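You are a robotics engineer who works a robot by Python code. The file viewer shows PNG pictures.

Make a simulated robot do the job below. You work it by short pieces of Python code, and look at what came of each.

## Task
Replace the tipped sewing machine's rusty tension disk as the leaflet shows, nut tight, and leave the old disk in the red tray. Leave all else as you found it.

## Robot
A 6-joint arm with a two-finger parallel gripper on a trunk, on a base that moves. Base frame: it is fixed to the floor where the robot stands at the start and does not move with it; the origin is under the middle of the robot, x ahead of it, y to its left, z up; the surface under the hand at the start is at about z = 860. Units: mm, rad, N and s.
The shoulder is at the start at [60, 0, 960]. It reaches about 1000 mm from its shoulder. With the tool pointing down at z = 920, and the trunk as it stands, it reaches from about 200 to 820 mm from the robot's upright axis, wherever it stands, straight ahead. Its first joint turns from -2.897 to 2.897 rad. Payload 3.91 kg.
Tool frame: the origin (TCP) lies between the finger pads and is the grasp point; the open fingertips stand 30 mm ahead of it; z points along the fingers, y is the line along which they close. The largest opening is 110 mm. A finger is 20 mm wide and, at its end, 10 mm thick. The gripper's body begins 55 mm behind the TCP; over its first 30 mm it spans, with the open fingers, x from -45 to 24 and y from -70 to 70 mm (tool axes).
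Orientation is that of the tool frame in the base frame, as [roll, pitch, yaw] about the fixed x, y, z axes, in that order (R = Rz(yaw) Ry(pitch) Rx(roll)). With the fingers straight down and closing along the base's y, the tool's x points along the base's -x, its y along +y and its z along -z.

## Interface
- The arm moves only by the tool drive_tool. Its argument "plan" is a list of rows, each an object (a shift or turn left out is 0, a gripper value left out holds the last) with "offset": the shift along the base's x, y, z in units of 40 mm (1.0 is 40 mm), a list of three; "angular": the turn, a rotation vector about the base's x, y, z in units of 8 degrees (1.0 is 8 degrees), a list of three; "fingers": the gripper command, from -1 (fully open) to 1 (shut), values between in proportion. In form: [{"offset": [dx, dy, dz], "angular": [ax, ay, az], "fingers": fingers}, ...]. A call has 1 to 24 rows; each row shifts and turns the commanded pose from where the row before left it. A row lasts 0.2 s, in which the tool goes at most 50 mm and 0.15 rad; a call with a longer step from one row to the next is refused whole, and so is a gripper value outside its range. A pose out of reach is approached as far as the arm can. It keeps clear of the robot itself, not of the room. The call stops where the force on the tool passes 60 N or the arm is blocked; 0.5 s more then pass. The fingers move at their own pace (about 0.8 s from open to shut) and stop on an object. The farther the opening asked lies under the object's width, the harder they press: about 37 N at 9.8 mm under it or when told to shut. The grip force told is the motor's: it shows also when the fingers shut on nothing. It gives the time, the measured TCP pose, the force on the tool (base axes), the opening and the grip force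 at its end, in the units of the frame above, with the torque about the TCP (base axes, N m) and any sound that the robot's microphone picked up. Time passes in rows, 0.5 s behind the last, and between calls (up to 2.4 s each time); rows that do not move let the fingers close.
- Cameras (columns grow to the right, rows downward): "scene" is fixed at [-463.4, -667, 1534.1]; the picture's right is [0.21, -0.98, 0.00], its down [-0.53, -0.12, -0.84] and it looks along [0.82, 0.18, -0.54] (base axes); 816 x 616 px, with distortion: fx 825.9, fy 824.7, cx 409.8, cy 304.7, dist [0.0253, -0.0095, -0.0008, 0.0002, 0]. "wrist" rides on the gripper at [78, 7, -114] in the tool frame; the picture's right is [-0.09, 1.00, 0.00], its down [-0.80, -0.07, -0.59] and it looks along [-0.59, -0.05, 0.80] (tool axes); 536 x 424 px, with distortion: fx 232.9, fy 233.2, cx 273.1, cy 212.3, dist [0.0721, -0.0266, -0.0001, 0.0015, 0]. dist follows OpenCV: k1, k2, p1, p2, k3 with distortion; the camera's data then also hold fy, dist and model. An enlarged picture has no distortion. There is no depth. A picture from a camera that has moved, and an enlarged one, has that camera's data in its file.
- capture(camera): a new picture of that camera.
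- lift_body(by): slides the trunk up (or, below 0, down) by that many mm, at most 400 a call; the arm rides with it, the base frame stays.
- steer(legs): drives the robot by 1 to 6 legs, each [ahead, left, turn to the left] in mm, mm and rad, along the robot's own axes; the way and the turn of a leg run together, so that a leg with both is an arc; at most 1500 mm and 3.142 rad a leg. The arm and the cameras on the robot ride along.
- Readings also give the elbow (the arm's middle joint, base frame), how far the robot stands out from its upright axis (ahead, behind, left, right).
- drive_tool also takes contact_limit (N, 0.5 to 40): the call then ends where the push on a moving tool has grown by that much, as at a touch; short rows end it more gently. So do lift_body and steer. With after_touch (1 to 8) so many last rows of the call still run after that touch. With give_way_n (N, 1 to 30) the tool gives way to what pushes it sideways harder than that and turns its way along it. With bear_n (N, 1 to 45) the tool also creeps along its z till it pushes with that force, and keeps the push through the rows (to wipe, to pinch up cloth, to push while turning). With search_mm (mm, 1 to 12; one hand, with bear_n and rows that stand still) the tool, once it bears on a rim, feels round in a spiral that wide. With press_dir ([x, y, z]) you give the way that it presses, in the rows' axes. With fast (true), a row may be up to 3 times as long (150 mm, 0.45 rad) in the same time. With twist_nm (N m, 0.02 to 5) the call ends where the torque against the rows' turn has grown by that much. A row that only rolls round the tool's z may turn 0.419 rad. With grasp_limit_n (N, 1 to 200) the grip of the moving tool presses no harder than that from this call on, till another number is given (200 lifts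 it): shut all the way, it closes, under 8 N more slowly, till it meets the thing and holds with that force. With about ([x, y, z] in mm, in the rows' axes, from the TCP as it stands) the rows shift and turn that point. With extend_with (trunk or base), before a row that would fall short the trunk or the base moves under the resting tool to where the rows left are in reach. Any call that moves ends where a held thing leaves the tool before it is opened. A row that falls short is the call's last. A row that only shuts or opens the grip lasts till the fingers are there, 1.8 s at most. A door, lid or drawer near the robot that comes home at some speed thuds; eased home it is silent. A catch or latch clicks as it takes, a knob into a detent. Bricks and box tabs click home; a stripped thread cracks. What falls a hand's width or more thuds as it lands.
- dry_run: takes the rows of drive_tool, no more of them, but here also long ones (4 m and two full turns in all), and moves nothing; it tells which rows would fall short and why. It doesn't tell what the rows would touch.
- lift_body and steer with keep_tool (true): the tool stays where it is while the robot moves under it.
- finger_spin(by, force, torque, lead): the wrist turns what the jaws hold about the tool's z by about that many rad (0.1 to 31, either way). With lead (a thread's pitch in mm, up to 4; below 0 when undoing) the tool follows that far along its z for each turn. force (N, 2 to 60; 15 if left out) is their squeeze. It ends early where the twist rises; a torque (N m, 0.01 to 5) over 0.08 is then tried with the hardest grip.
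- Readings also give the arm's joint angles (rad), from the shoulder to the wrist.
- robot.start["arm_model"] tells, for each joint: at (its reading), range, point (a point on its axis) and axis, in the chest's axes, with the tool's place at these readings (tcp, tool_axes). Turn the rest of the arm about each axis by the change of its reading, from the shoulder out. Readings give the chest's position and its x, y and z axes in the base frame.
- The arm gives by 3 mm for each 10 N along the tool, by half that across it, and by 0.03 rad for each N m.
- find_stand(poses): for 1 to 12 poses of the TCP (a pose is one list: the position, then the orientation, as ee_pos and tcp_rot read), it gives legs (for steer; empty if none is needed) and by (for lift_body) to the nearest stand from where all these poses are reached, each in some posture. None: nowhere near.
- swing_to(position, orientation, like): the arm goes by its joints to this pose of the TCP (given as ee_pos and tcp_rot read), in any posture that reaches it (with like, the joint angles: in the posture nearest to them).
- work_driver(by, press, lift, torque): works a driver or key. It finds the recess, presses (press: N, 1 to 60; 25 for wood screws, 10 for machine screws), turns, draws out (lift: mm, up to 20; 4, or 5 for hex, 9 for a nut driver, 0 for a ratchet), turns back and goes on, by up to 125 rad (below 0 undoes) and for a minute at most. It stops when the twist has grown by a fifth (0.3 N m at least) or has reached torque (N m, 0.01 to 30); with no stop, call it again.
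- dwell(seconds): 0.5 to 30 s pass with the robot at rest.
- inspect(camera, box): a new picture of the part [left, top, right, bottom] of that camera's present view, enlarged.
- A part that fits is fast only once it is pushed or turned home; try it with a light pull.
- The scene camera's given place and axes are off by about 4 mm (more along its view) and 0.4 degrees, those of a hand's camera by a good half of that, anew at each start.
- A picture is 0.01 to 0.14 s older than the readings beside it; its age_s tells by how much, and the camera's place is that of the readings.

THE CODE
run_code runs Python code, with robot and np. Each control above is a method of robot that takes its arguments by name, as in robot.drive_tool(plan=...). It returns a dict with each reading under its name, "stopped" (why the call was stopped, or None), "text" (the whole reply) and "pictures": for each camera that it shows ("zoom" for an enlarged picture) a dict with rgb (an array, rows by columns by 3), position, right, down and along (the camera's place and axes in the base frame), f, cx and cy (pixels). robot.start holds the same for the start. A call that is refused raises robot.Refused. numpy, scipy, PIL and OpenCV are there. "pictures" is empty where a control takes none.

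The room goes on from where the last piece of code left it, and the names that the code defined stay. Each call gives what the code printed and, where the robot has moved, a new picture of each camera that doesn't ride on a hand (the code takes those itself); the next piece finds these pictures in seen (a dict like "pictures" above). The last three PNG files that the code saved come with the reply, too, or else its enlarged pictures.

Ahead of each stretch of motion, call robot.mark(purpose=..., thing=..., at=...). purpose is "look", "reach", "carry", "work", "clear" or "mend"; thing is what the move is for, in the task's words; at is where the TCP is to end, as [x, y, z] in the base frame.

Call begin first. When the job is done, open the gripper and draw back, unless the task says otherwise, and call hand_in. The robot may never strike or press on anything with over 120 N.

Request:
begin()

```text
The code runs in /workdir/runs/start0.
time: 0.0
ee_pos: [400.6, -179.1, 1229.8]
tcp_rot: [3.141, 0.0, -3.141]
force: [0.9, 0.6, 0.5]
wrist_torque: [-0.01, 0.02, 0.0]
finger_gap: 110.2
grasp_force: 0.0
joint angles: [0.312, 0.155, 0.0, 1.161, 0.0, 1.826, -0.312]
elbow: [76.0, -3.3, 1392.5]
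trunk travel left (down, up): [-375.0, 165.0]
robot x, y, heading: [-0.7, -1.9, -0.0]
stands out: [467.0, 280.0, 280.0, 280.0]
chest position: [-0.1, -0.5, 960.4]
chest axes: [[1.0, 0.0, -0.0003], [0.0, 1.0, 0.0004], [0.0003, -0.0004, 1.0]]
at 0 s; pictures: scene
```

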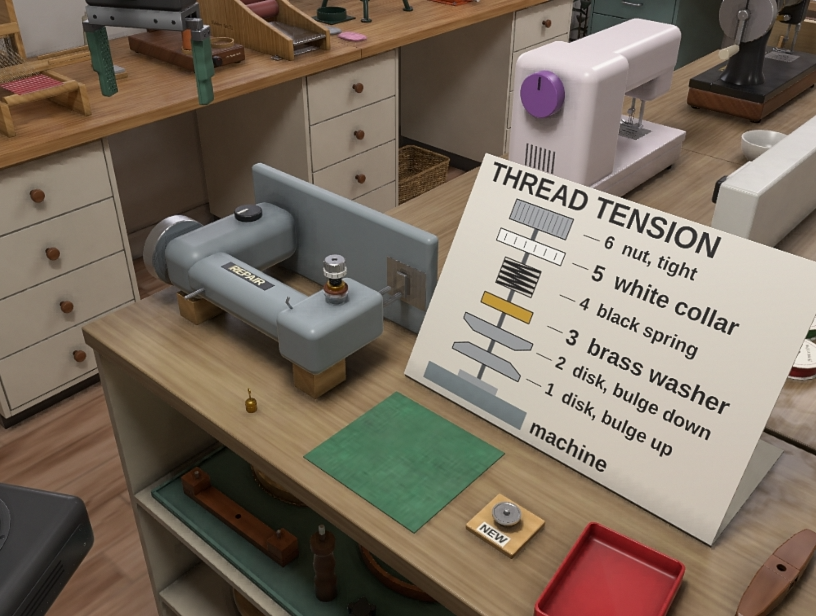

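```python
from PIL import Image
import cv2, json
print(robot.start.keys())
print({k:v for k,v in robot.start.items() if k not in ('pictures','text')})
def save(p,name):
    Image.fromarray(p['rgb']).save(name)
def meta(p): return {k:v for k,v in p.items() if k!='rgb'}
r=robot.inspect(camera='scene',box=[290,235,390,325]); print(r['text']); z1=r['pictures']['zoom']; save(z1,'z1.png'); print(meta(z1), z1['rgb'].shape)
r=robot.inspect(camera='scene',box=[455,475,565,565]); z2=r['pictures']['zoom']; save(z2,'z2.png')
r=robot.capture(camera='wrist'); w0=r['pictures']['wrist']; save(w0,'w0.png'); print(meta(w0))
print(meta(robot.start['pictures']['scene']))
```

```text
dict_keys(['stopped', 'text', 'time', 'ee_pos', 'tcp_rot', 'force', 'wrist_torque', 'finger_gap', 'grasp_force', 'joint angles', 'elbow', 'trunk travel left (down, up)', 'robot x, y, heading', 'stands out', 'chest position', 'chest axes', 'pictures', 'arm_model'])
{'stopped': None, 'time': 0.0, 'ee_pos': [400.6, -179.1, 1229.8], 'tcp_rot': [3.141, 0.0, -3.141], 'force': [0.9, 0.6, 0.5], 'wrist_torque': [-0.01, 0.02, 0.0], 'finger_gap': 110.2, 'grasp_force': 0.0, 'joint angles': [0.312, 0.155, 0.0, 1.161, 0.0, 1.826, -0.312], 'elbow': [76.0, -3.3, 1392.5], 'trunk travel left (down, up)': [-375.0, 165.0], 'robot x, y, heading': [-0.7, -1.9, -0.0], 'stands out': [467.0, 280.0, 280.0, 280.0], 'chest position': [-0.1, -0.5, 960.4], 'chest axes': [[1.0, 0.0, -0.0003], [0.0, 1.0, 0.0004], [0.0003, -0.0004, 1.0]], 'arm_model': {'at': [0.31241, 0.15568, 0.0, 1.15995, 0.0, 1.82596, -0.31241], 'range': [[-2.86234, 2.86234], [-1.46608, 2.05949], [0.0, 0.0], [0.03491, 2.6529], [-2.86234, 2.86234], [-2.00713, 2.00713], [-3.00197, 3.00197]], 'point': [[59.7, 0.3, -179.9], [59.7, 0.4, 0.1], [78.7, -5.7, 127.6], [76.0, -4.8, 432.7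], [194.1, -42.9, 413.4], [399.4, -177.7, 475.4], [399.5, -177.7, 405.4]], 'axis': [[0.0003, -0.0004, -1.0], [0.3074, 0.9516, -0.0003], [0.0, 0.0, 0.0], [0.3074, 0.9516, -0.0003], [0.9207, -0.2974, 0.2528], [0.3074, 0.9516, -0.0003], [0.0003, -0.0005, -1.0]], 'slides': [False, False, False, False, False, False, False], 'tcp': [399.5, -177.8, 270.4], 'tool_axes': [[-1.0, 0.0001, -0.0003], [0.0001, 1.0, -0.0005], [0.0003, -0.0005, -1.0]]}}
6.79 times; it has an f, cx and cy of its own
{'position': array([-463.4, -667. , 1534.1]), 'right': array([ 0.2128, -0.9771,  0.    ]), 'down': array([-0.5308, -0.1156, -0.8396]), 'along': array([ 0.8203,  0.1787, -0.5433]), 'f': 5608.3, 'cx': 881.7, 'cy': 473.7, 'age_s': 0.019} (612, 816, 3)
{'position': array([ 323.1, -172.7, 1345.3]), 'right': array([0.0871, 0.9962, 0.0017]), 'down': array([ 0.8016, -0.0711,  0.5937]), 'along': array([ 0.5915, -0.0503, -0.8047]), 'f': 232.9, 'cx': 273.1, 'cy': 212.3, 'fy': 233.2, 'dist': array([ 0.0721, -0.0266, -0.0001,  0.0015,  0.    ]), 'model': 'radial', 'age_s': 0.036}
{'position': array([-463.4, -667. , 1534.1]), 'right': array([ 0.2128, -0.9771,  0.    ]), 'down': array([-0.5308, -0.1156, -0.8396]), 'along': array([ 0.8203,  0.1787, -0.5433]), 'f': 825.9, 'cx': 409.8, 'cy': 304.7, 'fy': 824.7, 'dist': array([ 0.0253, -0.0095, -0.0008,  0.0002,  0.    ]), 'model': 'radial', 'age_s': 0.019}
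at 0 s; pictures: z1.png, z2.png, w0.png
```

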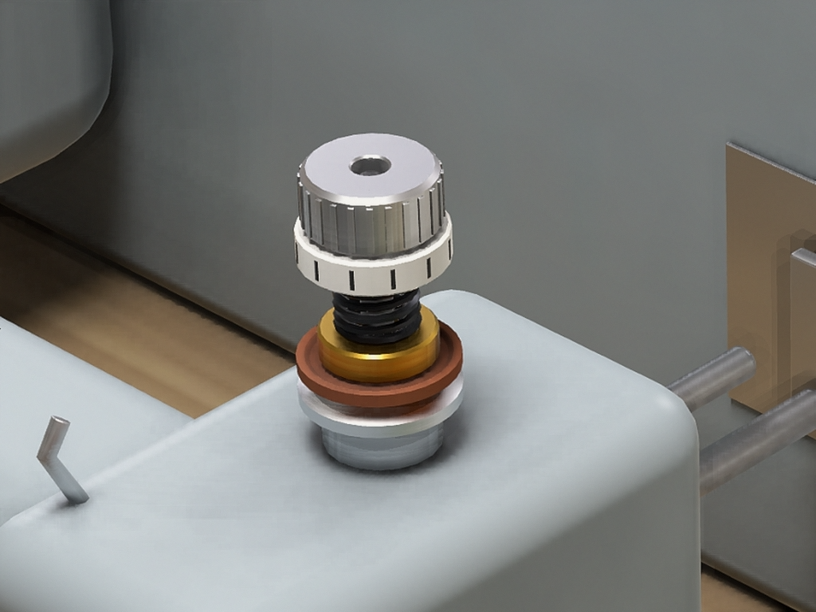

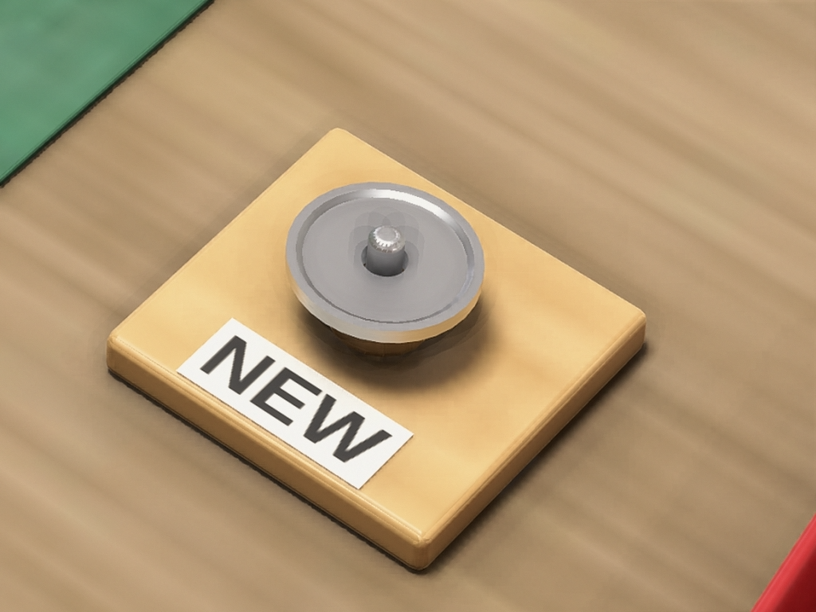

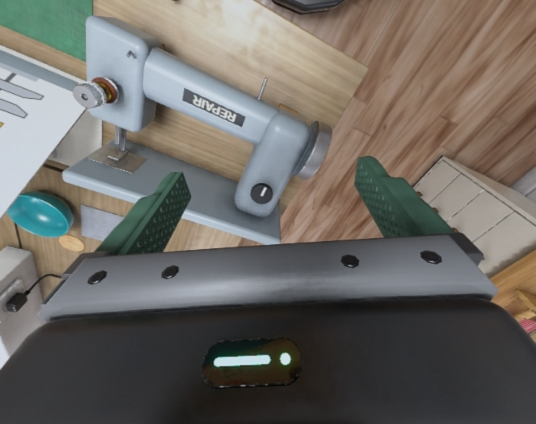

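```python
r=robot.inspect(camera='wrist',box=[55,55,145,135]); wz=r['pictures']['zoom']; save(wz,'wz.png'); print(meta(wz), wz['rgb'].shape)
r=robot.inspect(camera='scene',box=[400,150,816,560]); z3=r['pictures']['zoom']; save(z3,'z3.png')
r=robot.inspect(camera='scene',box=[120,140,460,440]); z4=r['pictures']['zoom']; save(z4,'z4.png')
print(meta(z2)); print(meta(z3)); print(meta(z4))
```

```text
{'position': array([ 323.1, -172.7, 1345.3]), 'right': array([0.0871, 0.9962, 0.0017]), 'down': array([ 0.8016, -0.0711,  0.5937]), 'along': array([ 0.5915, -0.0503, -0.8047]), 'f': 1266.5, 'cx': 1175.1, 'cy': 824.1, 'age_s': 0.036} (421, 536, 3)
{'position': array([-463.4, -667. , 1534.1]), 'right': array([ 0.2128, -0.9771,  0.    ]), 'down': array([-0.5308, -0.1156, -0.8396]), 'along': array([ 0.8203,  0.1787, -0.5433]), 'f': 5623.6, 'cx': -273.1, 'cy': -1159.8, 'age_s': 0.019}
{'position': array([-463.4, -667. , 1534.1]), 'right': array([ 0.2128, -0.9771,  0.    ]), 'down': array([-0.5308, -0.1156, -0.8396]), 'along': array([ 0.8203,  0.1787, -0.5433]), 'f': 1232.6, 'cx': 193.8, 'cy': 230.8, 'age_s': 0.019}
{'position': array([-463.4, -667. , 1534.1]), 'right': array([ 0.2128, -0.9771,  0.    ]), 'down': array([-0.5308, -0.1156, -0.8396]), 'along': array([ 0.8203,  0.1787, -0.5433]), 'f': 1683.9, 'cx': 651.3, 'cy': 335.7, 'age_s': 0.019}
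at 0 s; pictures: wz.png, z3.png, z4.png
```

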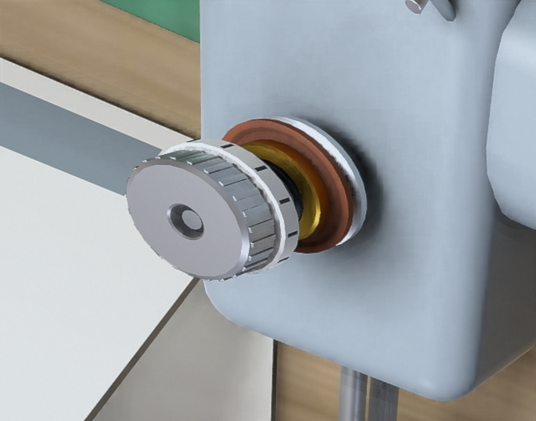

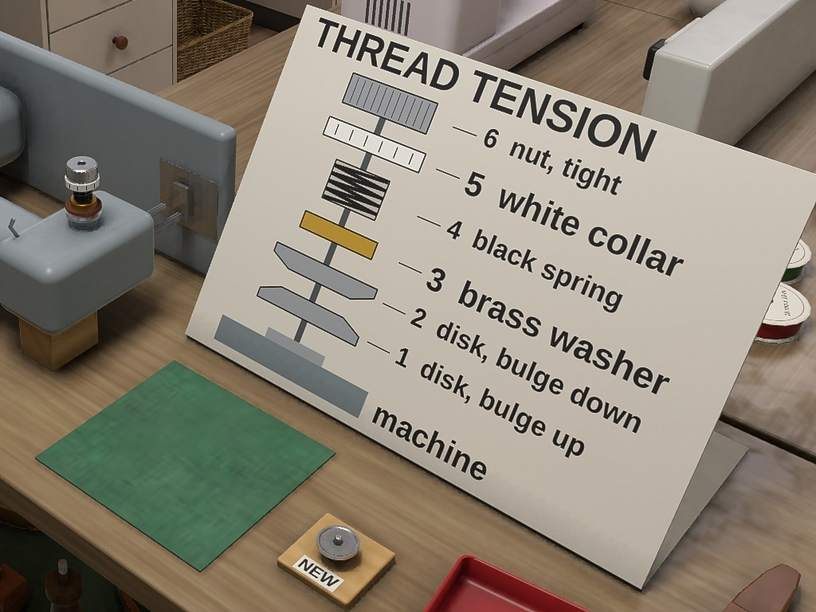

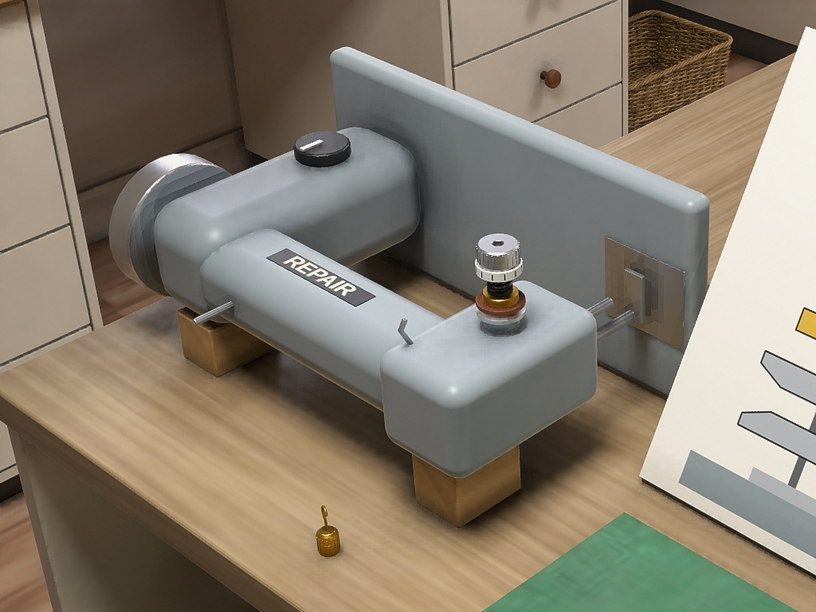

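```python
def ray(p,u,v):
    if 'dist' in p and p['dist'] is not None:
        K=np.array([[p['f'],0,p['cx']],[0,p.get('fy',p['f']),p['cy']],[0,0,1]])
        x,y=cv2.undistortPoints(np.array([[[u,v]]],float),K,np.array(p['dist'],float))[0,0]
    else:
        x=(u-p['cx'])/p['f']; y=(v-p['cy'])/p['f']
    d=np.array(p['along'])+x*np.array(p['right'])+y*np.array(p['down'])
    return np.array(p['position'],float), d/np.linalg.norm(d)
def onz(p,u,v,z):
    o,d=ray(p,u,v); return o+d*(z-o[2])/d[2]
def tri(*obs):
    A=np.zeros((3,3));b=np.zeros(3);R=[]
    for p,u,v in obs:
        o,d=ray(p,u,v);M=np.eye(3)-np.outer(d,d);A+=M;b+=M@o;R.append((o,M))
    X=np.linalg.solve(A,b)
    return X,[round(float(np.linalg.norm(M@(X-o))),2) for o,M in R]
def proj(p,X):
    X=np.atleast_2d(np.array(X,float))-np.array(p['position'])
    x=X@np.array(p['right'])/(X@np.array(p['along'])); y=X@np.array(p['down'])/(X@np.array(p['along']))
    if 'dist' in p and p['dist'] is not None:
        k1,k2,p1,p2,k3=p['dist']; r2=x*x+y*y; s=1+k1*r2+k2*r2*r2+k3*r2**3
        x,y=x*s+2*p1*x*y+p2*(r2+2*x*x), y*s+p1*(r2+2*y*y)+2*p2*x*y
    return np.stack([p['cx']+p['f']*x,p['cy']+p.get('fy',p['f'])*y],-1).squeeze()
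np.set_printoptions(precision=2,suppress=True,linewidth=160)
s0=robot.start['pictures']['scene']
print('nut top',tri((z1,370.5,165),(wz,185.5,221)))
print('guide tip',tri((z1,59,420),(wz,414,5)))
print('dial',tri((z4,322,146),(w0,261,193)))
for n,(u,v) in dict(m1=(397,392),m2=(504,453),m3=(415,531),m4=(304,456),new=(506,520),tray1=(594,522),tray2=(686,567),leafL=(405,375),leafR=(712,544),oil=(251,410),blk=(316,398),corner=(83,327)).items():
    print(n,onz(s0,u,v,860))
```

```text
nut top (array([ 362.43, -394.82, 1040.14]), [0.64, 0.64])
guide tip (array([ 328.43, -345.95, 1001.31]), [1.18, 1.18])
dial (array([ 533.52, -211.68, 1000.46]), [0.19, 0.19])
m1 [ 347.87 -473.35  860.  ]
m2 [ 264.1  -621.76  860.  ]
m3 [ 125.93 -544.2   860.  ]
m4 [ 209.27 -393.8   860.  ]
new [ 161.59 -636.09  860.  ]
tray1 [ 178.97 -727.91  860.  ]
tray2 [ 138.83 -819.57  860.  ]
leafL [ 384.95 -475.66  860.  ]
leafR [ 175.08 -847.56  860.  ]
oil [ 274.2  -302.56  860.  ]
blk [ 314.03 -374.92  860.  ]
corner [396.47   0.96 860.  ]
at 0 s; pictures: none, as the robot has not moved
```

```python
r=robot.inspect(camera='wrist',box=[0,0,180,140]); wz2=r['pictures']['zoom']; save(wz2,'wz2.png'); print(meta(wz2))
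r=robot.inspect(camera='wrist',box=[290,20,400,110]); wz3=r['pictures']['zoom']; save(wz3,'wz3.png'); print(meta(wz3))
r=robot.inspect(camera='scene',box=[60,290,160,365]); z5=r['pictures']['zoom']; save(z5,'z5.png'); print(meta(z5))
```

```text
{'position': array([ 323.1, -172.7, 1345.3]), 'right': array([0.09, 1.  , 0.  ]), 'down': array([ 0.8 , -0.07,  0.59]), 'along': array([ 0.59, -0.05, -0.8 ]), 'f': 710.2, 'cx': 809.2, 'cy': 629.0, 'age_s': 0.036}
{'position': array([ 323.1, -172.7, 1345.3]), 'right': array([0.09, 1.  , 0.  ]), 'down': array([ 0.8 , -0.07,  0.59]), 'along': array([ 0.59, -0.05, -0.8 ]), 'f': 1138.6, 'cx': -72.6, 'cy': 906.4, 'age_s': 0.036}
{'position': array([-463.4, -667. , 1534.1]), 'right': array([ 0.21, -0.98,  0.  ]), 'down': array([-0.53, -0.12, -0.84]), 'along': array([ 0.82,  0.18, -0.54]), 'f': 6741.0, 'cx': 2847.3, 'cy': 119.5, 'age_s': 0.019}
at 0 s; pictures: wz2.png, wz3.png, z5.png
```

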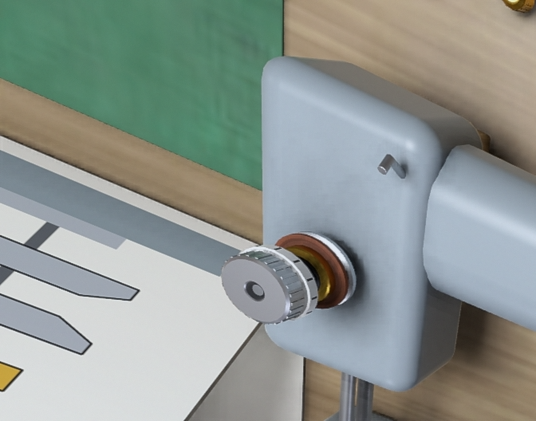

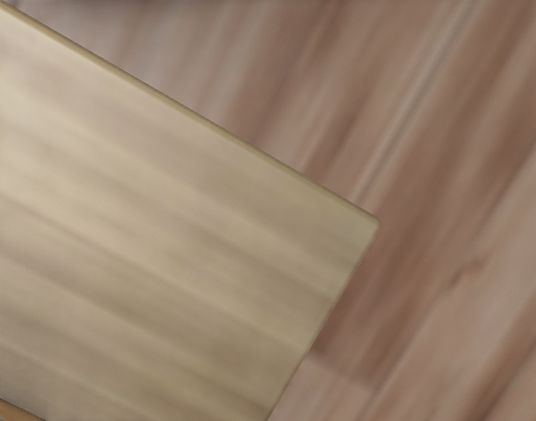

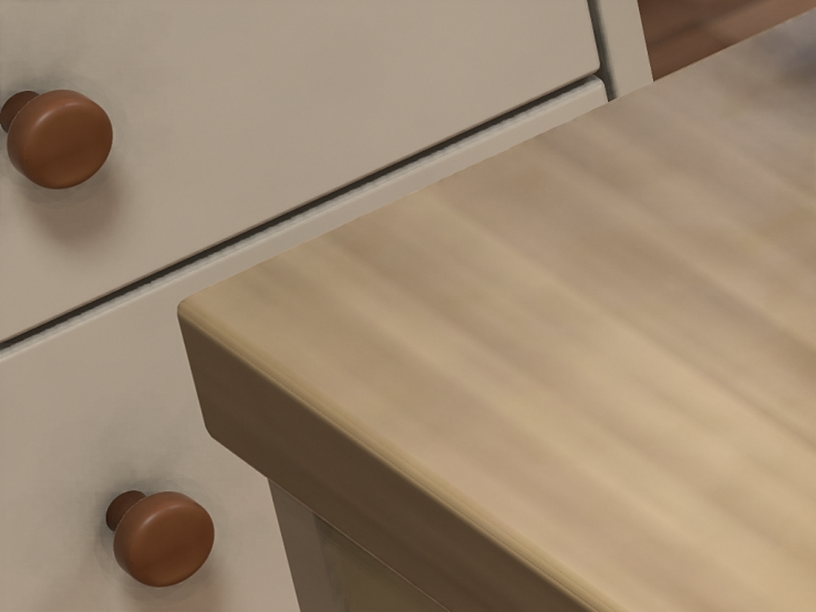

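```python
print('corner',tri((z5,179,304),(wz3,381,220)))
C=np.array([362.43,-394.82])
def lr(p,ul,vl,ur,vr,C):
    # left/right extremes of an ellipse: centre and radius
    o,d=ray(p,(ul+ur)/2,(vl+vr)/2)
    t=((C-o[:2])@d[:2])/(d[:2]@d[:2]); X=o+t*d
    dep=(X-o)@np.array(p['along'])
    return X, np.hypot(ur-ul,vr-vl)/p['f']*dep
print('nut top',lr(z1,297,176,444,170,C))
print('collar top',lr(z1,294,233,452,226,C))
print('washer top',lr(z1,318,332,439,326,C))
print('rusty top',lr(z1,296,356,463,349,C))
print('disk1 ',lr(z1,298,388,464,382,C))
print('boss',lr(z1,322,438,444,432,C))
def circ(c,r,n=120):
    a=np.linspace(0,2*np.pi,n); return np.stack([c[0]+r*np.cos(a),c[1]+r*np.sin(a),np.full(n,c[2])],-1)
def overlay(p,circles,name,crop=None,s=2):
    im=p['rgb'].copy()
    x0,y0=0,0
    if crop: x0,y0,x1,y1=crop; im=im[y0:y1,x0:x1]
    im=cv2.resize(im,None,fx=s,fy=s,interpolation=cv2.INTER_CUBIC)
    for c,r in circles:
        uv=proj(p,circ(c,r,90))
        for u,v in uv: cv2.circle(im,(int(round((u-x0+.5)*s-.5)),int(round((v-y0+.5)*s-.5))),1,(0,255,0),-1)
    Image.fromarray(im).save(name)
im=cv2.resize(z1['rgb'][110:490,250:510],None,fx=3,fy=3,interpolation=cv2.INTER_CUBIC)
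Image.fromarray(im).save('a.png')
```

```text
corner (array([380.3 , -12.16, 872.28]), [2.18, 2.18])
nut top (array([ 362.25, -394.27, 1038.05]), np.float64(26.115454945988855))
collar top (array([ 362.21, -394.14, 1026.44]), np.float64(28.25140672117989))
washer top (array([ 362.2 , -394.11, 1005.62]), np.float64(21.885228277730878))
rusty top (array([ 362.18, -394.05, 1000.63]), np.float64(30.27517824493733))
disk1  (array([ 362.16, -393.99,  993.7 ]), np.float64(30.19857354110993))
boss (array([ 362.11, -393.84,  982.93]), np.float64(22.333580366890047))
at 0 s; pictures: a.png
```

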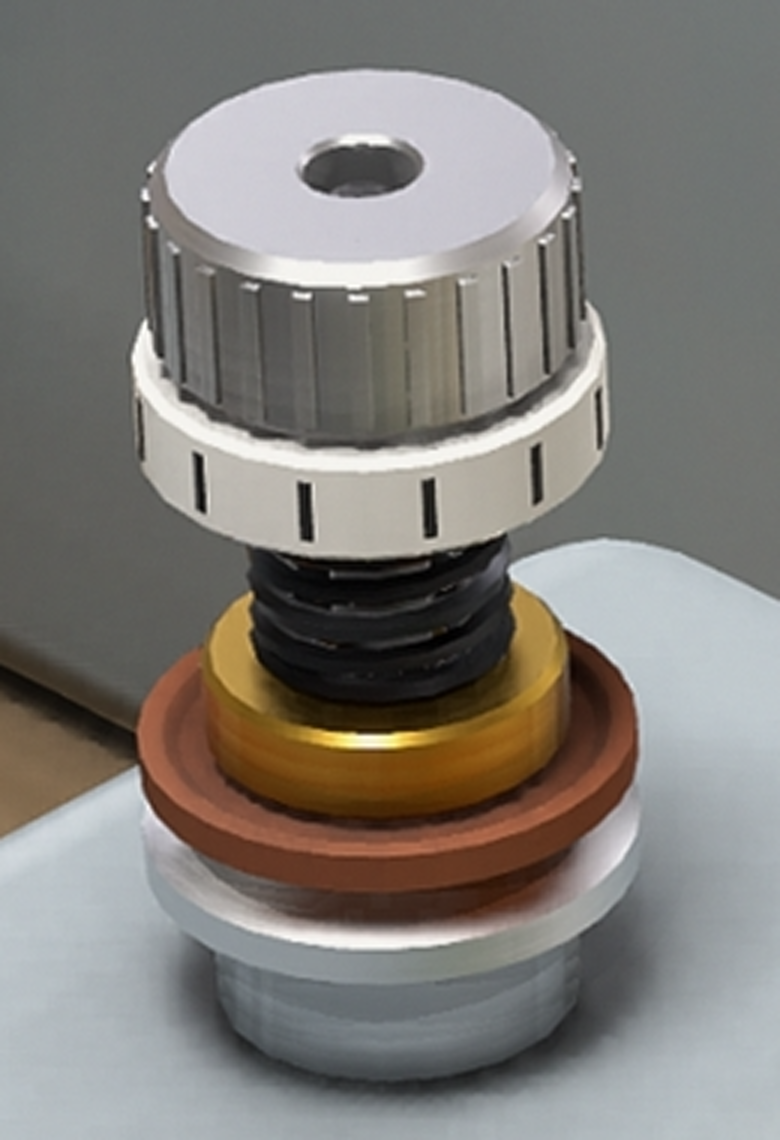

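```python
r=robot.inspect(camera='scene',box=[70,0,230,120]); z6=r['pictures']['zoom']; save(z6,'z6.png'); print(meta(z6))
r=robot.inspect(camera='wrist',box=[90,140,230,270]); wz4=r['pictures']['zoom']; save(wz4,'wz4.png'); print(meta(wz4))
r=robot.inspect(camera='scene',box=[500,500,716,616]); z7=r['pictures']['zoom']; save(z7,'z7.png'); print(meta(z7))
tcp=np.array(robot.start['ee_pos'])
for sy in (-1,1):
    for sx in (-1,1):
        X=tcp+np.array([10*sx,55.1*sy,-30]); print(sx,sy,proj(z6,X),proj(wz4,X),proj(w0,X))
from scipy.spatial.transform import Rotation as Rot
def Rof(yaw): return Rot.from_euler('xyz',[np.pi,0,np.pi+yaw])
for nm,P in dict(stud=[362,-395,1060],mat=[220,-520,895],new=[155,-637,905],tray=[95,-765,900]).items():
    d=(np.array(P)-tcp)/40
    r=robot.dry_run(plan=[dict(offset=list(d),angular=[0,0,-72/8])]); print(nm,r['text'])
```

```text
{'position': array([-463.4, -667. , 1534.1]), 'right': array([ 0.21, -0.98,  0.  ]), 'down': array([-0.53, -0.12, -0.84]), 'along': array([ 0.82,  0.18, -0.54]), 'f': 4220.6, 'cx': 1729.0, 'cy': 1551.3, 'age_s': 0.019}
{'position': array([ 323.1, -172.7, 1345.3]), 'right': array([0.09, 1.  , 0.  ]), 'down': array([ 0.8 , -0.07,  0.59]), 'along': array([ 0.59, -0.05, -0.8 ]), 'f': 761.2, 'cx': 628.4, 'cy': 233.8, 'age_s': 0.036}
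{'position': array([-463.4, -667. , 1534.1]), 'right': array([ 0.21, -0.98,  0.  ]), 'down': array([-0.53, -0.12, -0.84]), 'along': array([ 0.82,  0.18, -0.54]), 'f': 3134.4, 'cx': -341.2, 'cy': -574.6, 'age_s': 0.019}
-1 -1 [668.21 571.89] [363.89 101.14] [191.47 171.28]
1 -1 [704.45 542.45] [389.8  181.24] [199.68 196.1 ]
-1 1 [225.43 536.68] [895.07  57.79] [355.81 157.68]
1 1 [268.25 508.4 ] [884.08 143.65] [352.14 184.41]
stud every row is in reach
mat every row is in reach
new every row is in reach
tray every row is in reach
at 0 s; pictures: scene, z6.png, wz4.png, z7.png
```

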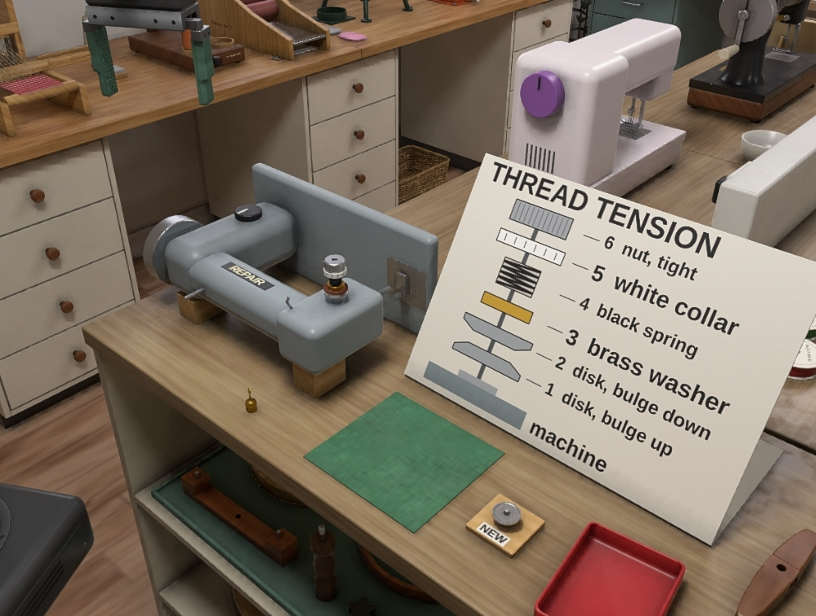

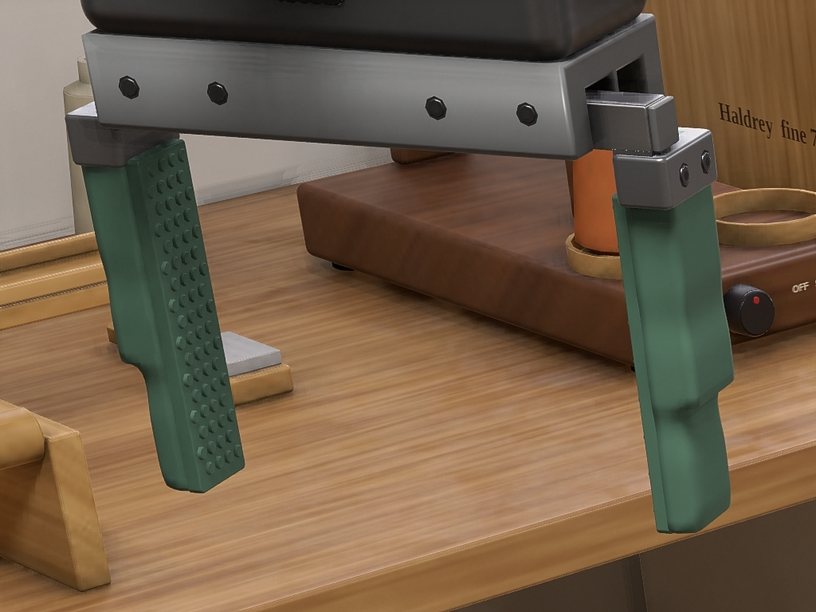

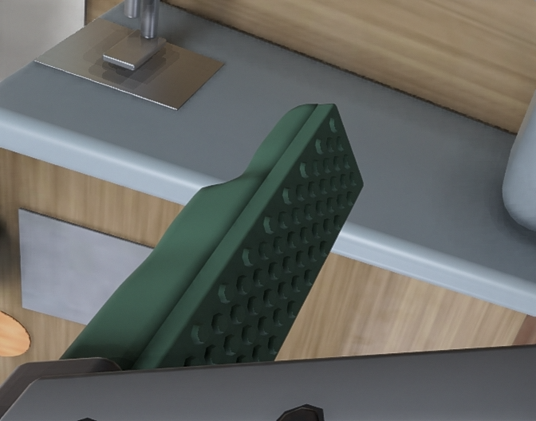

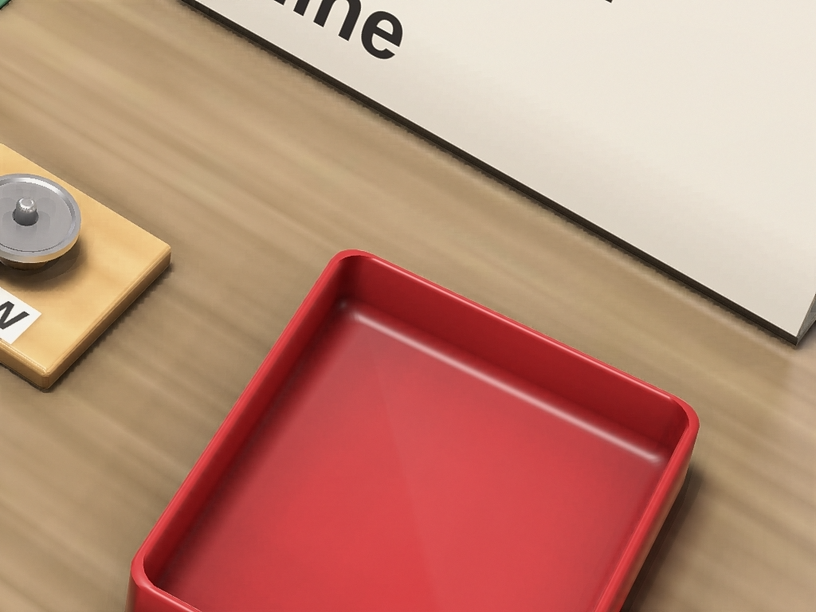

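```python
r=robot.inspect(camera='wrist',box=[335,140,415,205]); wz5=r['pictures']['zoom']; save(wz5,'wz5.png'); print(meta(wz5))
r=robot.inspect(camera='wrist',box=[140,155,220,220]); wz6=r['pictures']['zoom']; save(wz6,'wz6.png'); print(meta(wz6))
im=np.hstack([cv2.resize(z6['rgb'][420:560,140:280],None,fx=4,fy=4,interpolation=cv2.INTER_CUBIC),cv2.resize(z6['rgb'][420:560,620:760],None,fx=4,fy=4,interpolation=cv2.INTER_CUBIC)])
Image.fromarray(im).save('a.png')
```

```text
{'position': array([ 323.1, -172.7, 1345.3]), 'right': array([0.09, 1.  , 0.  ]), 'down': array([ 0.8 , -0.07,  0.59]), 'along': array([ 0.59, -0.05, -0.8 ]), 'f': 1527.0, 'cx': -386.4, 'cy': 467.7, 'age_s': 0.036}
{'position': array([ 323.1, -172.7, 1345.3]), 'right': array([0.09, 1.  , 0.  ]), 'down': array([ 0.8 , -0.07,  0.59]), 'along': array([ 0.59, -0.05, -0.8 ]), 'f': 1521.4, 'cx': 867.3, 'cy': 371.0, 'age_s': 0.036}
at 0 s; pictures: wz5.png, wz6.png, a.png
```

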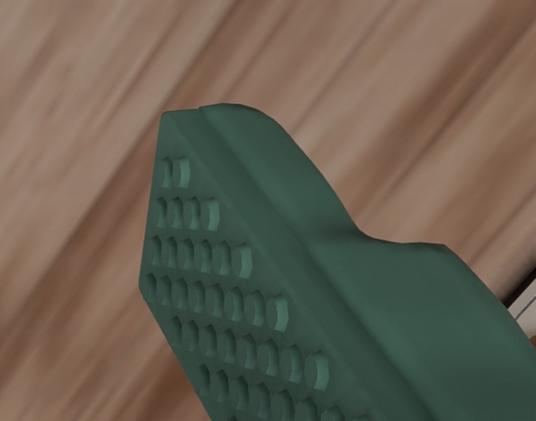

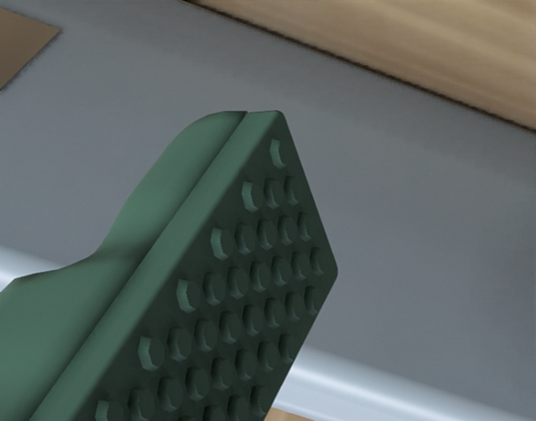

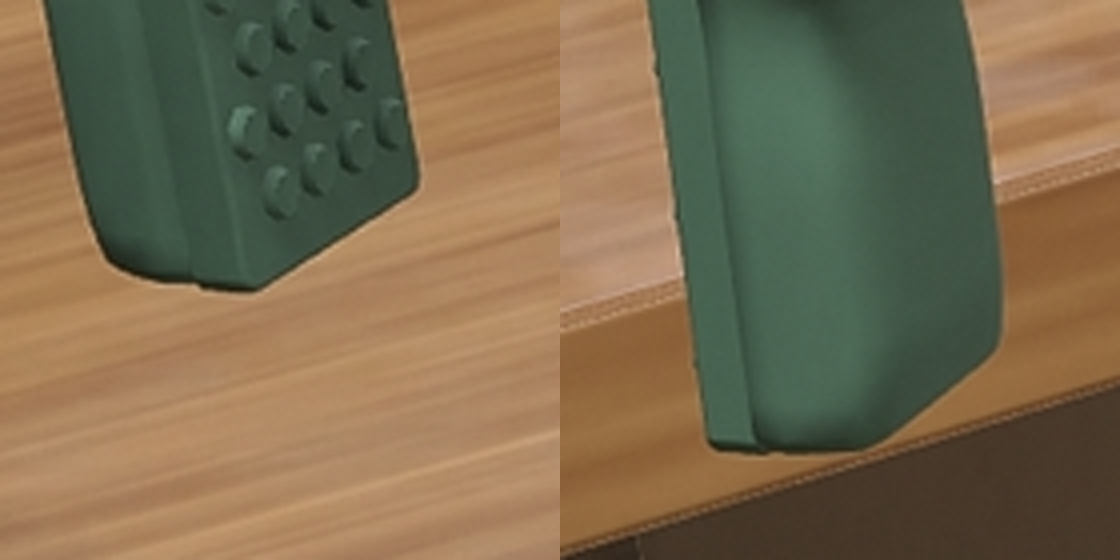

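```python
from scipy.optimize import least_squares
def corr(p,c):
    # c = [dt(3) in cam axes, dr(3) rad in cam axes]
    A=np.stack([p['right'],p['down'],p['along']],1).astype(float)
    U,_,Vt=np.linalg.svd(A);A=U@Vt
    q=dict(p); q['position']=np.array(p['position'])+A@c[:3]
    B=A@Rot.from_rotvec(c[3:]).as_matrix()
    q['right'],q['down'],q['along']=B[:,0],B[:,1],B[:,2]; return q
def toolT(r): return np.array(r['ee_pos'],float), Rot.from_euler('xyz',r['tcp_rot']).as_matrix()
st0=robot.start
OBS=[]  # (cam, picture, name or ('tip',reading,sx,sy), u, v, sigma in mrad)
def tipobs(cam,p,r,sx,sy,u,v,s=1.0): OBS.append((cam,p,('tip',r,sx,sy),u,v,s))
def ptobs(cam,p,n,u,v,s=1.0): OBS.append((cam,p,n,u,v,s))
tipobs('s',z6,st0,1,1,204.3,493.0,.7);tipobs('s',z6,st0,-1,1,245,466.8,.7);tipobs('s',z6,st0,1,-1,656.8,532.3,.7)
tipobs('w',wz5,st0,1,1,161,111,1.5);tipobs('w',wz5,st0,-1,1,139,286,1.5);tipobs('w',wz6,st0,1,-1,280,110,1.5);tipobs('w',wz6,st0,-1,-1,339,275,1.5)
ptobs('s',z1,'nut',370.5,165,.4);ptobs('w',wz,'nut',185.5,221,2)
ptobs('s',z1,'guide',59,420,.4);ptobs('w',wz2,'guide',383,170,2)
ptobs('s',z5,'corner',179,306,.6);ptobs('w',wz3,'corner',381,220,2)
ptobs('s',z4,'dial',322,146,1);ptobs('w',w0,'dial',261,192,4)
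ZPRI={'corner':(859,3)}
def BA(verbose=True):
    global CAL,PTS,FG
    names=sorted({o[2] for o in OBS if isinstance(o[2],str)})
    X0=[]
    for n in names:
        ob=[(o[1],o[3],o[4]) for o in OBS if isinstance(o[2],str) and o[2]==n]
        X0.append(tri(*ob)[0] if len({tuple(np.round(o[0]['position'])) for o in ob})>1 else onz(*ob[0],860))
    x0=np.concatenate([np.zeros(15),np.ravel(X0)])
    def res(x,det=False):
        c={'s':x[:6],'w':x[6:12]}; e,ez,ex=x[12:15]; P=dict(zip(names,x[15:].reshape(-1,3)))
        R=[x[:3]/np.array([3,3,6]),x[3:6]/0.006,x[6:9]/np.array([2,2,3.5]),x[9:12]/0.004,[(e-0.6)/0.7,ez/0.5,ex/0.5]]
        D=[]
        for cam,p,n,u,v,s in OBS:
            if isinstance(n,str): X=P[n]
            else:
                t,Rm=toolT(n[1]); X=t+Rm@np.array([n[2]*(10+ex),n[3]*(n[1]['finger_gap']/2+e),30+ez])
            d=(proj(corr(p,c[cam]),X)-[u,v])/p['f']*1000
            R.append(d/s); D.append((cam,n if isinstance(n,str) else 'tip',d))
        for n,(z,s) in ZPRI.items():
            if n in P: R.append([(P[n][2]-z)/s])
        return D if det else np.concatenate(R)
    sol=least_squares(res,x0,x_scale='jac'); x=sol.x
    CAL={'s':x[:6],'w':x[6:12]}; FG=x[12:15]; PTS=dict(zip(names,x[15:].reshape(-1,3)))
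    sd=np.sqrt(np.diag(np.linalg.inv(sol.jac.T@sol.jac)))
    if verbose:
        print('cost',sol.cost,'scene',x[:3],x[3:6]*1000,'wrist',x[6:9],x[9:12]*1000,'finger',FG)
        for i,n in enumerate(names): print(n,PTS[n],'+-',sd[15+3*i:18+3*i])
        print([(a,b,tuple(np.round(d,1))) for a,b,d in res(x,True) if np.abs(d).max()>1.5])
BA()
```

```text
cost 6.26970799844755 scene [1.3  1.3  4.43] [-5.37  1.57 -3.6 ] wrist [ 2.19 -1.02  6.93] [0.71 0.44 2.87] finger [ 1.09 -0.26 -0.2 ]
corner [385.97  -8.26 856.71] +- [1.5  1.5  2.06]
dial [ 540.23 -211.02  986.62] +- [2.7 1.4 2.5]
guide [ 332.12 -346.48  989.89] +- [1.08 0.98 1.4 ]
nut [ 366.19 -395.93 1029.4 ] +- [1.03 1.1  1.34]
[('w', 'dial', (np.float64(-2.3), np.float64(2.6)))]
at 0 s; pictures: none, as the robot has not moved
```

```python
YAW=np.radians(-72)
cur=dict(robot.start)
LOG=[]
def fcmd(gap): return float(np.clip(1-gap/55.0,-1,1))
def show(r):
    print({k:r.get(k) for k in ('time','ee_pos','tcp_rot','force','wrist_torque','finger_gap','grasp_force','stopped')})
def drive(plan,**kw):
    global cur
    r=robot.drive_tool(plan=plan,**kw); cur=r; LOG.append(r['text']); show(r)
    extra=[l for l in r['text'].split('\n') if not any(l.startswith(k) for k in ('time','ee_pos','tcp_rot','force:','wrist_torque','finger_gap','grasp_force','joint angles','elbow','trunk travel','robot x','stands out','chest'))]
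    if extra: print('   ',extra)
    return r
def rotrem(yaw):
    return (Rof(yaw)*Rot.from_euler('xyz',cur['tcp_rot']).inv()).as_rotvec()
def path_rows(pts,yaw=None,gap=None,step=36,rnd=25,gap_from=0.0,nmin=2):
    # rounded polyline from the present pose through pts, eased at both ends
    P=[np.array(cur['ee_pos'],float)]+[np.array(p,float) for p in pts]
    Q=[P[0]]
    for i in range(1,len(P)-1):
        a,b,c=P[i-1],P[i],P[i+1]
        ra=min(rnd,np.linalg.norm(b-a)*(.999 if i==1 else .5)); rc=min(rnd,np.linalg.norm(c-b)*(.999 if i==len(P)-2 else .5))
        s=b+(a-b)/np.linalg.norm(a-b)*ra; e=b+(c-b)/np.linalg.norm(c-b)*rc
        for t in np.linspace(0,1,15): Q.append((1-t)**2*s+2*t*(1-t)*b+t*t*e)
    Q.append(P[-1]); Q=np.array(Q)
    L=np.r_[0,np.cumsum(np.linalg.norm(np.diff(Q,axis=0),axis=1))]
    rv=rotrem(yaw) if yaw is not None else np.zeros(3)
    n=int(min(24,max(nmin,np.ceil(1.5*L[-1]/step),np.ceil(1.5*np.linalg.norm(rv)/0.14))))
    t=np.linspace(0,1,n+1); s=3*t*t-2*t**3
    X=np.stack([np.interp(s*L[-1],L,Q[:,k]) for k in range(3)],1)
    rows=[]
    for i in range(n):
        row=dict(offset=[float(v) for v in (X[i+1]-X[i])/40],angular=[float(v) for v in np.degrees(rv*(s[i+1]-s[i]))/8])
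        if gap is not None and s[i+1]>=gap_from: row['fingers']=fcmd(gap)
        rows.append(row)
    return rows
def go(pts,yaw=None,gap=None,step=36,rnd=25,gap_from=0.0,nmin=2,**kw):
    return drive(path_rows(pts,yaw,gap,step,rnd,gap_from,nmin),**kw)
def cam(c,p): return corr(p,CAL[c])
def zoom_at(c,X,half,name=None):
    full=robot.capture(camera='scene' if c=='s' else 'wrist')['pictures']['scene' if c=='s' else 'wrist']
    u,v=proj(cam(c,full),X); H,W=full['rgb'].shape[:2]; hv=half*H/W
    u=np.clip(u,half,W-half); v=np.clip(v,hv,H-hv)
    z=robot.inspect(camera='scene' if c=='s' else 'wrist',box=[int(u-half),int(v-hv),int(u+half),int(v+hv)])['pictures']['zoom']
    if name: save(z,name)
    return z
N=PTS['nut'].copy()
robot.mark(purpose='reach',thing='nut',at=[N[0],N[1],1047])
r=go([[N[0],N[1],1135],[N[0],N[1],1074]],yaw=YAW,gap=46,rnd=55)
st1=cur
w1=robot.capture(camera='wrist')['pictures']['wrist']; save(w1,'w1.png')
w1z=zoom_at('w',N+[0,0,0],48,'w1z.png'); s1z=zoom_at('s',N+[0,0,0],64,'s1z.png')
```

```text
{'time': 3.9, 'ee_pos': [363.7, -396.4, 1075.0], 'tcp_rot': [3.141, -0.002, 1.887], 'force': [0.3, -0.2, -0.3], 'wrist_torque': [0.02, 0.0, -0.01], 'finger_gap': 46.2, 'grasp_force': 0.0, 'stopped': None}
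    ["joints allow a turn about the tool's z of: [2.443, -3.491]"]
at 4 s; pictures: scene, w1.png, w1z.png, s1z.png
```

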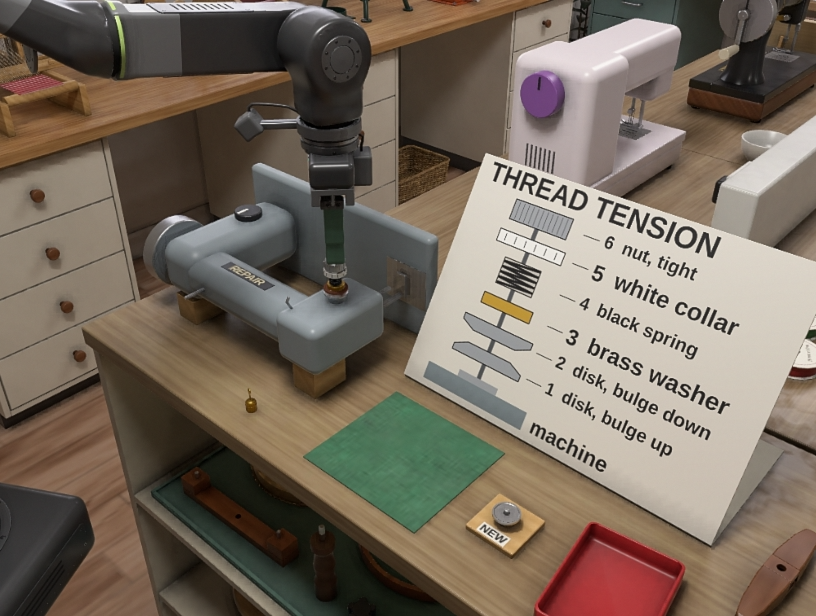

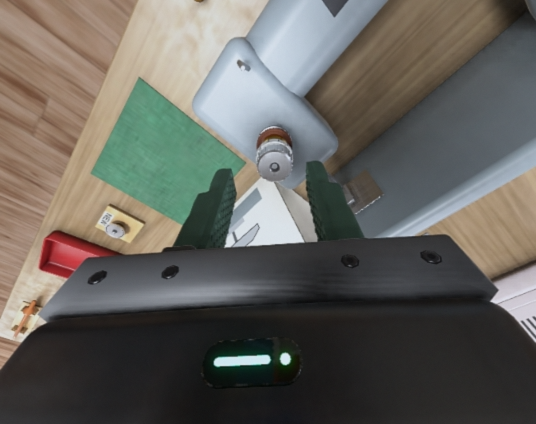

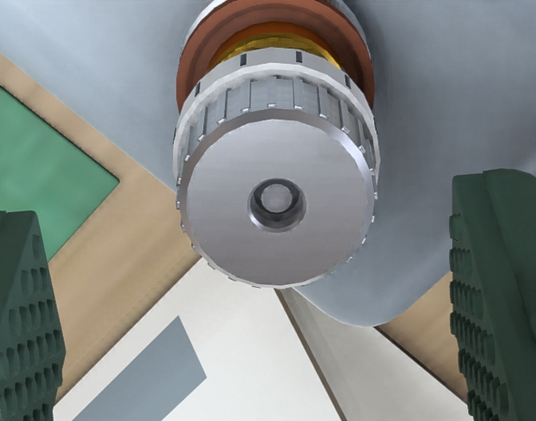

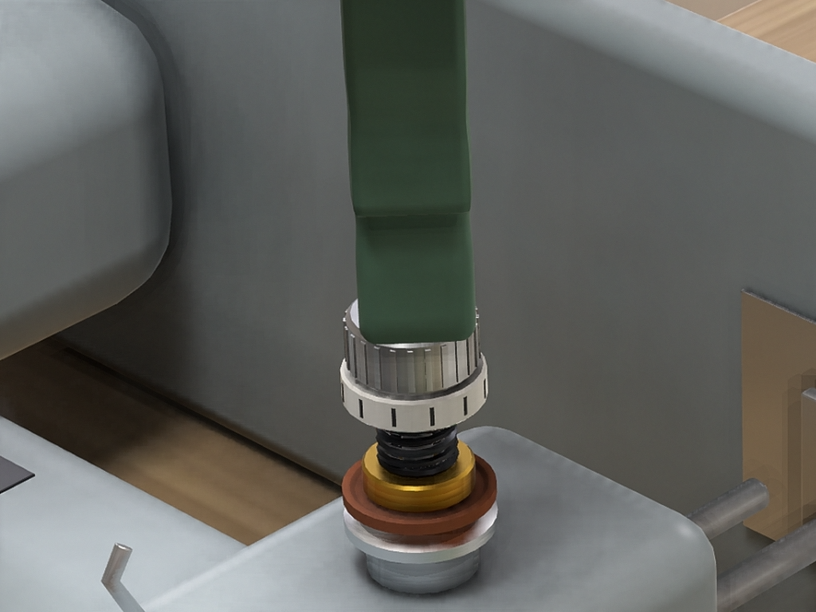

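```python
def insp(c,box,name=None):
    z=robot.inspect(camera='scene' if c=='s' else 'wrist',box=box)['pictures']['zoom']
    if name: save(z,name)
    return z
w1a=insp('w',[70,180,170,260],'w1a.png')
w1b=insp('w',[70,45,270,205],'w1b.png')
s1b=insp('s',[290,375,560,570],'s1b.png')
print(meta(w1z)); print(meta(s1z)); print(r['text'])
```

```text
{'position': array([ 346.5, -321.6, 1188.9]), 'right': array([0.97, 0.22, 0.  ]), 'down': array([ 0.18, -0.79,  0.59]), 'along': array([ 0.13, -0.58, -0.81]), 'f': 1303.8, 'cx': 268.8, 'cy': 456.1, 'age_s': 0.021}
{'position': array([-463.4, -667. , 1534.1]), 'right': array([ 0.21, -0.98,  0.  ]), 'down': array([-0.53, -0.12, -0.84]), 'along': array([ 0.82,  0.18, -0.54]), 'f': 5204.1, 'cx': 885.2, 'cy': 597.0, 'age_s': 0.037}
time: 3.9
ee_pos: [363.7, -396.4, 1075.0]
tcp_rot: [3.141, -0.002, 1.887]
force: [0.3, -0.2, -0.3]
wrist_torque: [0.02, 0.0, -0.01]
finger_gap: 46.2
grasp_force: 0.0
joint angles: [0.785, 0.45, 0.0, 1.229, 0.0, 1.464, 0.469]
elbow: [159.8, -99.7, 1367.6]
joints allow a turn about the tool's z of: [2.443, -3.491]
trunk travel left (down, up): [-375.0, 165.0]
robot x, y, heading: [-0.7, -1.9, -0.0]
stands out: [460.0, 280.0, 280.0, 448.0]
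chest position: [0.9, -0.4, 959.7]
chest axes: [[1.0, 0.0, -0.0005], [0.0, 1.0, 0.0011], [0.0005, -0.0011, 1.0]]
at 4 s; pictures: w1a.png, w1b.png, s1b.png
```

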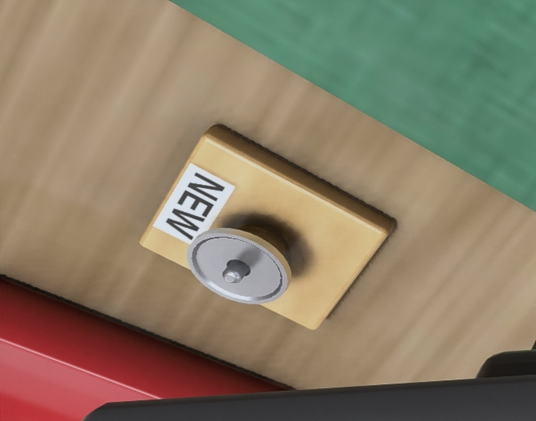

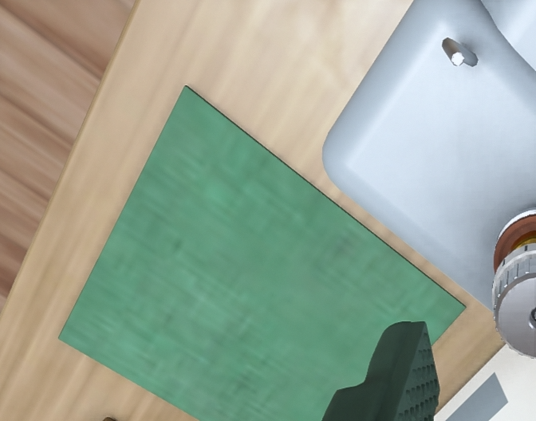

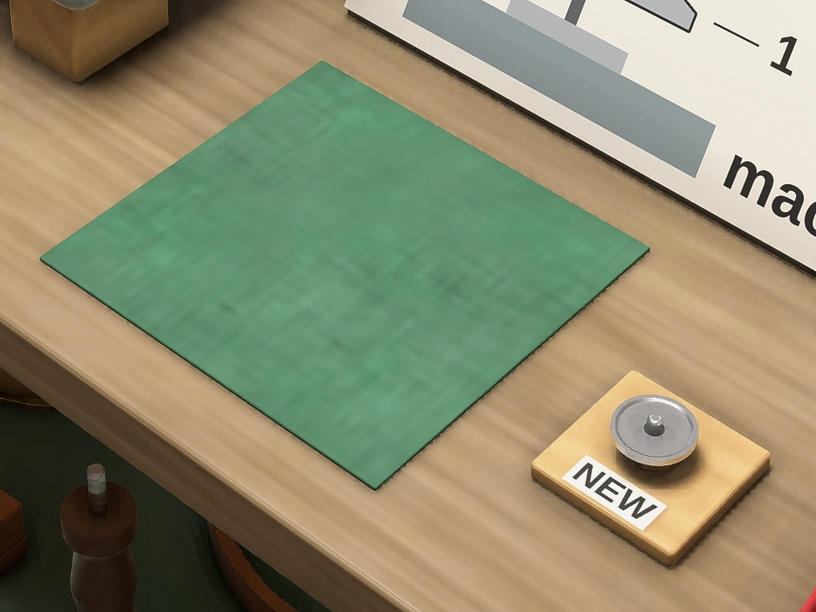

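```python
ptobs('w',w1z,'nut',277.3,205.3,2)
ptobs('w',w1b,'guide',457.5,59,3)
tipobs('w',w1z,st1,1,-1,36,210,2);tipobs('w',w1z,st1,-1,-1,66,354,2);tipobs('w',w1z,st1,1,1,452.5,176,2)
ptobs('s',s1b,'m1',322,60,.5);ptobs('w',w1z,'m1',119,181,2)
ptobs('s',s1b,'m4',40,258,.5);ptobs('w',w1b,'m4',186,85.5,2.5)
ptobs('s',s1b,'m3',375,488,.5);ptobs('w',w1b,'m3',58.5,338,2.5)
ptobs('s',z2,'peg',386,236,.4);ptobs('w',w1a,'peg',231,277,2.5)
ptobs('s',z2,'newc',385,257,.4);ptobs('w',w1a,'newc',237,268,2.5)
BA()
N=PTS['nut'].copy()
z1c=cam('s',z1)
for n,a in dict(nut=(297,176,444,170),collar=(294,233,452,226),washer=(318,332,439,326),rusty=(296,356,463,349),d1=(298,388,464,382),boss=(322,438,444,432)).items(): print(n,lr(z1c,*a,N[:2]))
im=cv2.resize(w1z['rgb'][90:310,160:400],None,fx=4,fy=4,interpolation=cv2.INTER_CUBIC); Image.fromarray(im).save('a.png')
overlay(cam('w',w1z),[(N,12),(N,4),(N-[0,0,1],13),(N-[0,0,14],14),(N-[0,0,40],15)],'b.png',s=2)
```

```text
cost 8.436749857958306 scene [0.89 1.63 5.15] [-5.09  1.75 -3.02] wrist [ 1.77 -1.16  7.73] [0.29 2.46 2.69] finger [ 0.75 -0.29 -0.27]
corner [386.28  -8.16 856.84] +- [1.23 1.3  1.87]
dial [ 540.68 -210.76  986.39] +- [2.51 1.27 2.41]
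guide [ 332.89 -346.16  989.43] +- [0.41 0.4  1.26]
m1 [ 344.02 -476.9   856.84] +- [0.7  0.93 2.13]
m3 [ 120.93 -547.49  856.67] +- [1.14 1.04 1.98]
m4 [ 203.95 -398.45  856.88] +- [0.82 0.63 1.85]
newc [ 149.81 -639.62  877.52] +- [1.14 1.38 2.02]
nut [ 366.94 -395.4  1028.82] +- [0.34 0.57 1.19]
peg [ 150.11 -639.46  881.76] +- [1.14 1.38 1.99]
[('w', 'dial', (np.float64(-2.6), np.float64(2.9))), ('w', 'tip', (np.float64(-1.9), np.float64(0.5)))]
nut (array([ 366.95, -395.44, 1027.22]), np.float64(26.219310183428703))
collar (array([ 366.92, -395.35, 1015.53]), np.float64(28.365805720159013))
washer (array([ 366.93, -395.38,  994.55]), np.float64(21.976684781065185))
rusty (array([ 366.91, -395.33,  989.53]), np.float64(30.402639944535032))
d1 (array([ 366.9 , -395.29,  982.54]), np.float64(30.327022337919065))
boss (array([ 366.86, -395.17,  971.69]), np.float64(22.430083875832374))
at 4 s; pictures: a.png, b.png
```

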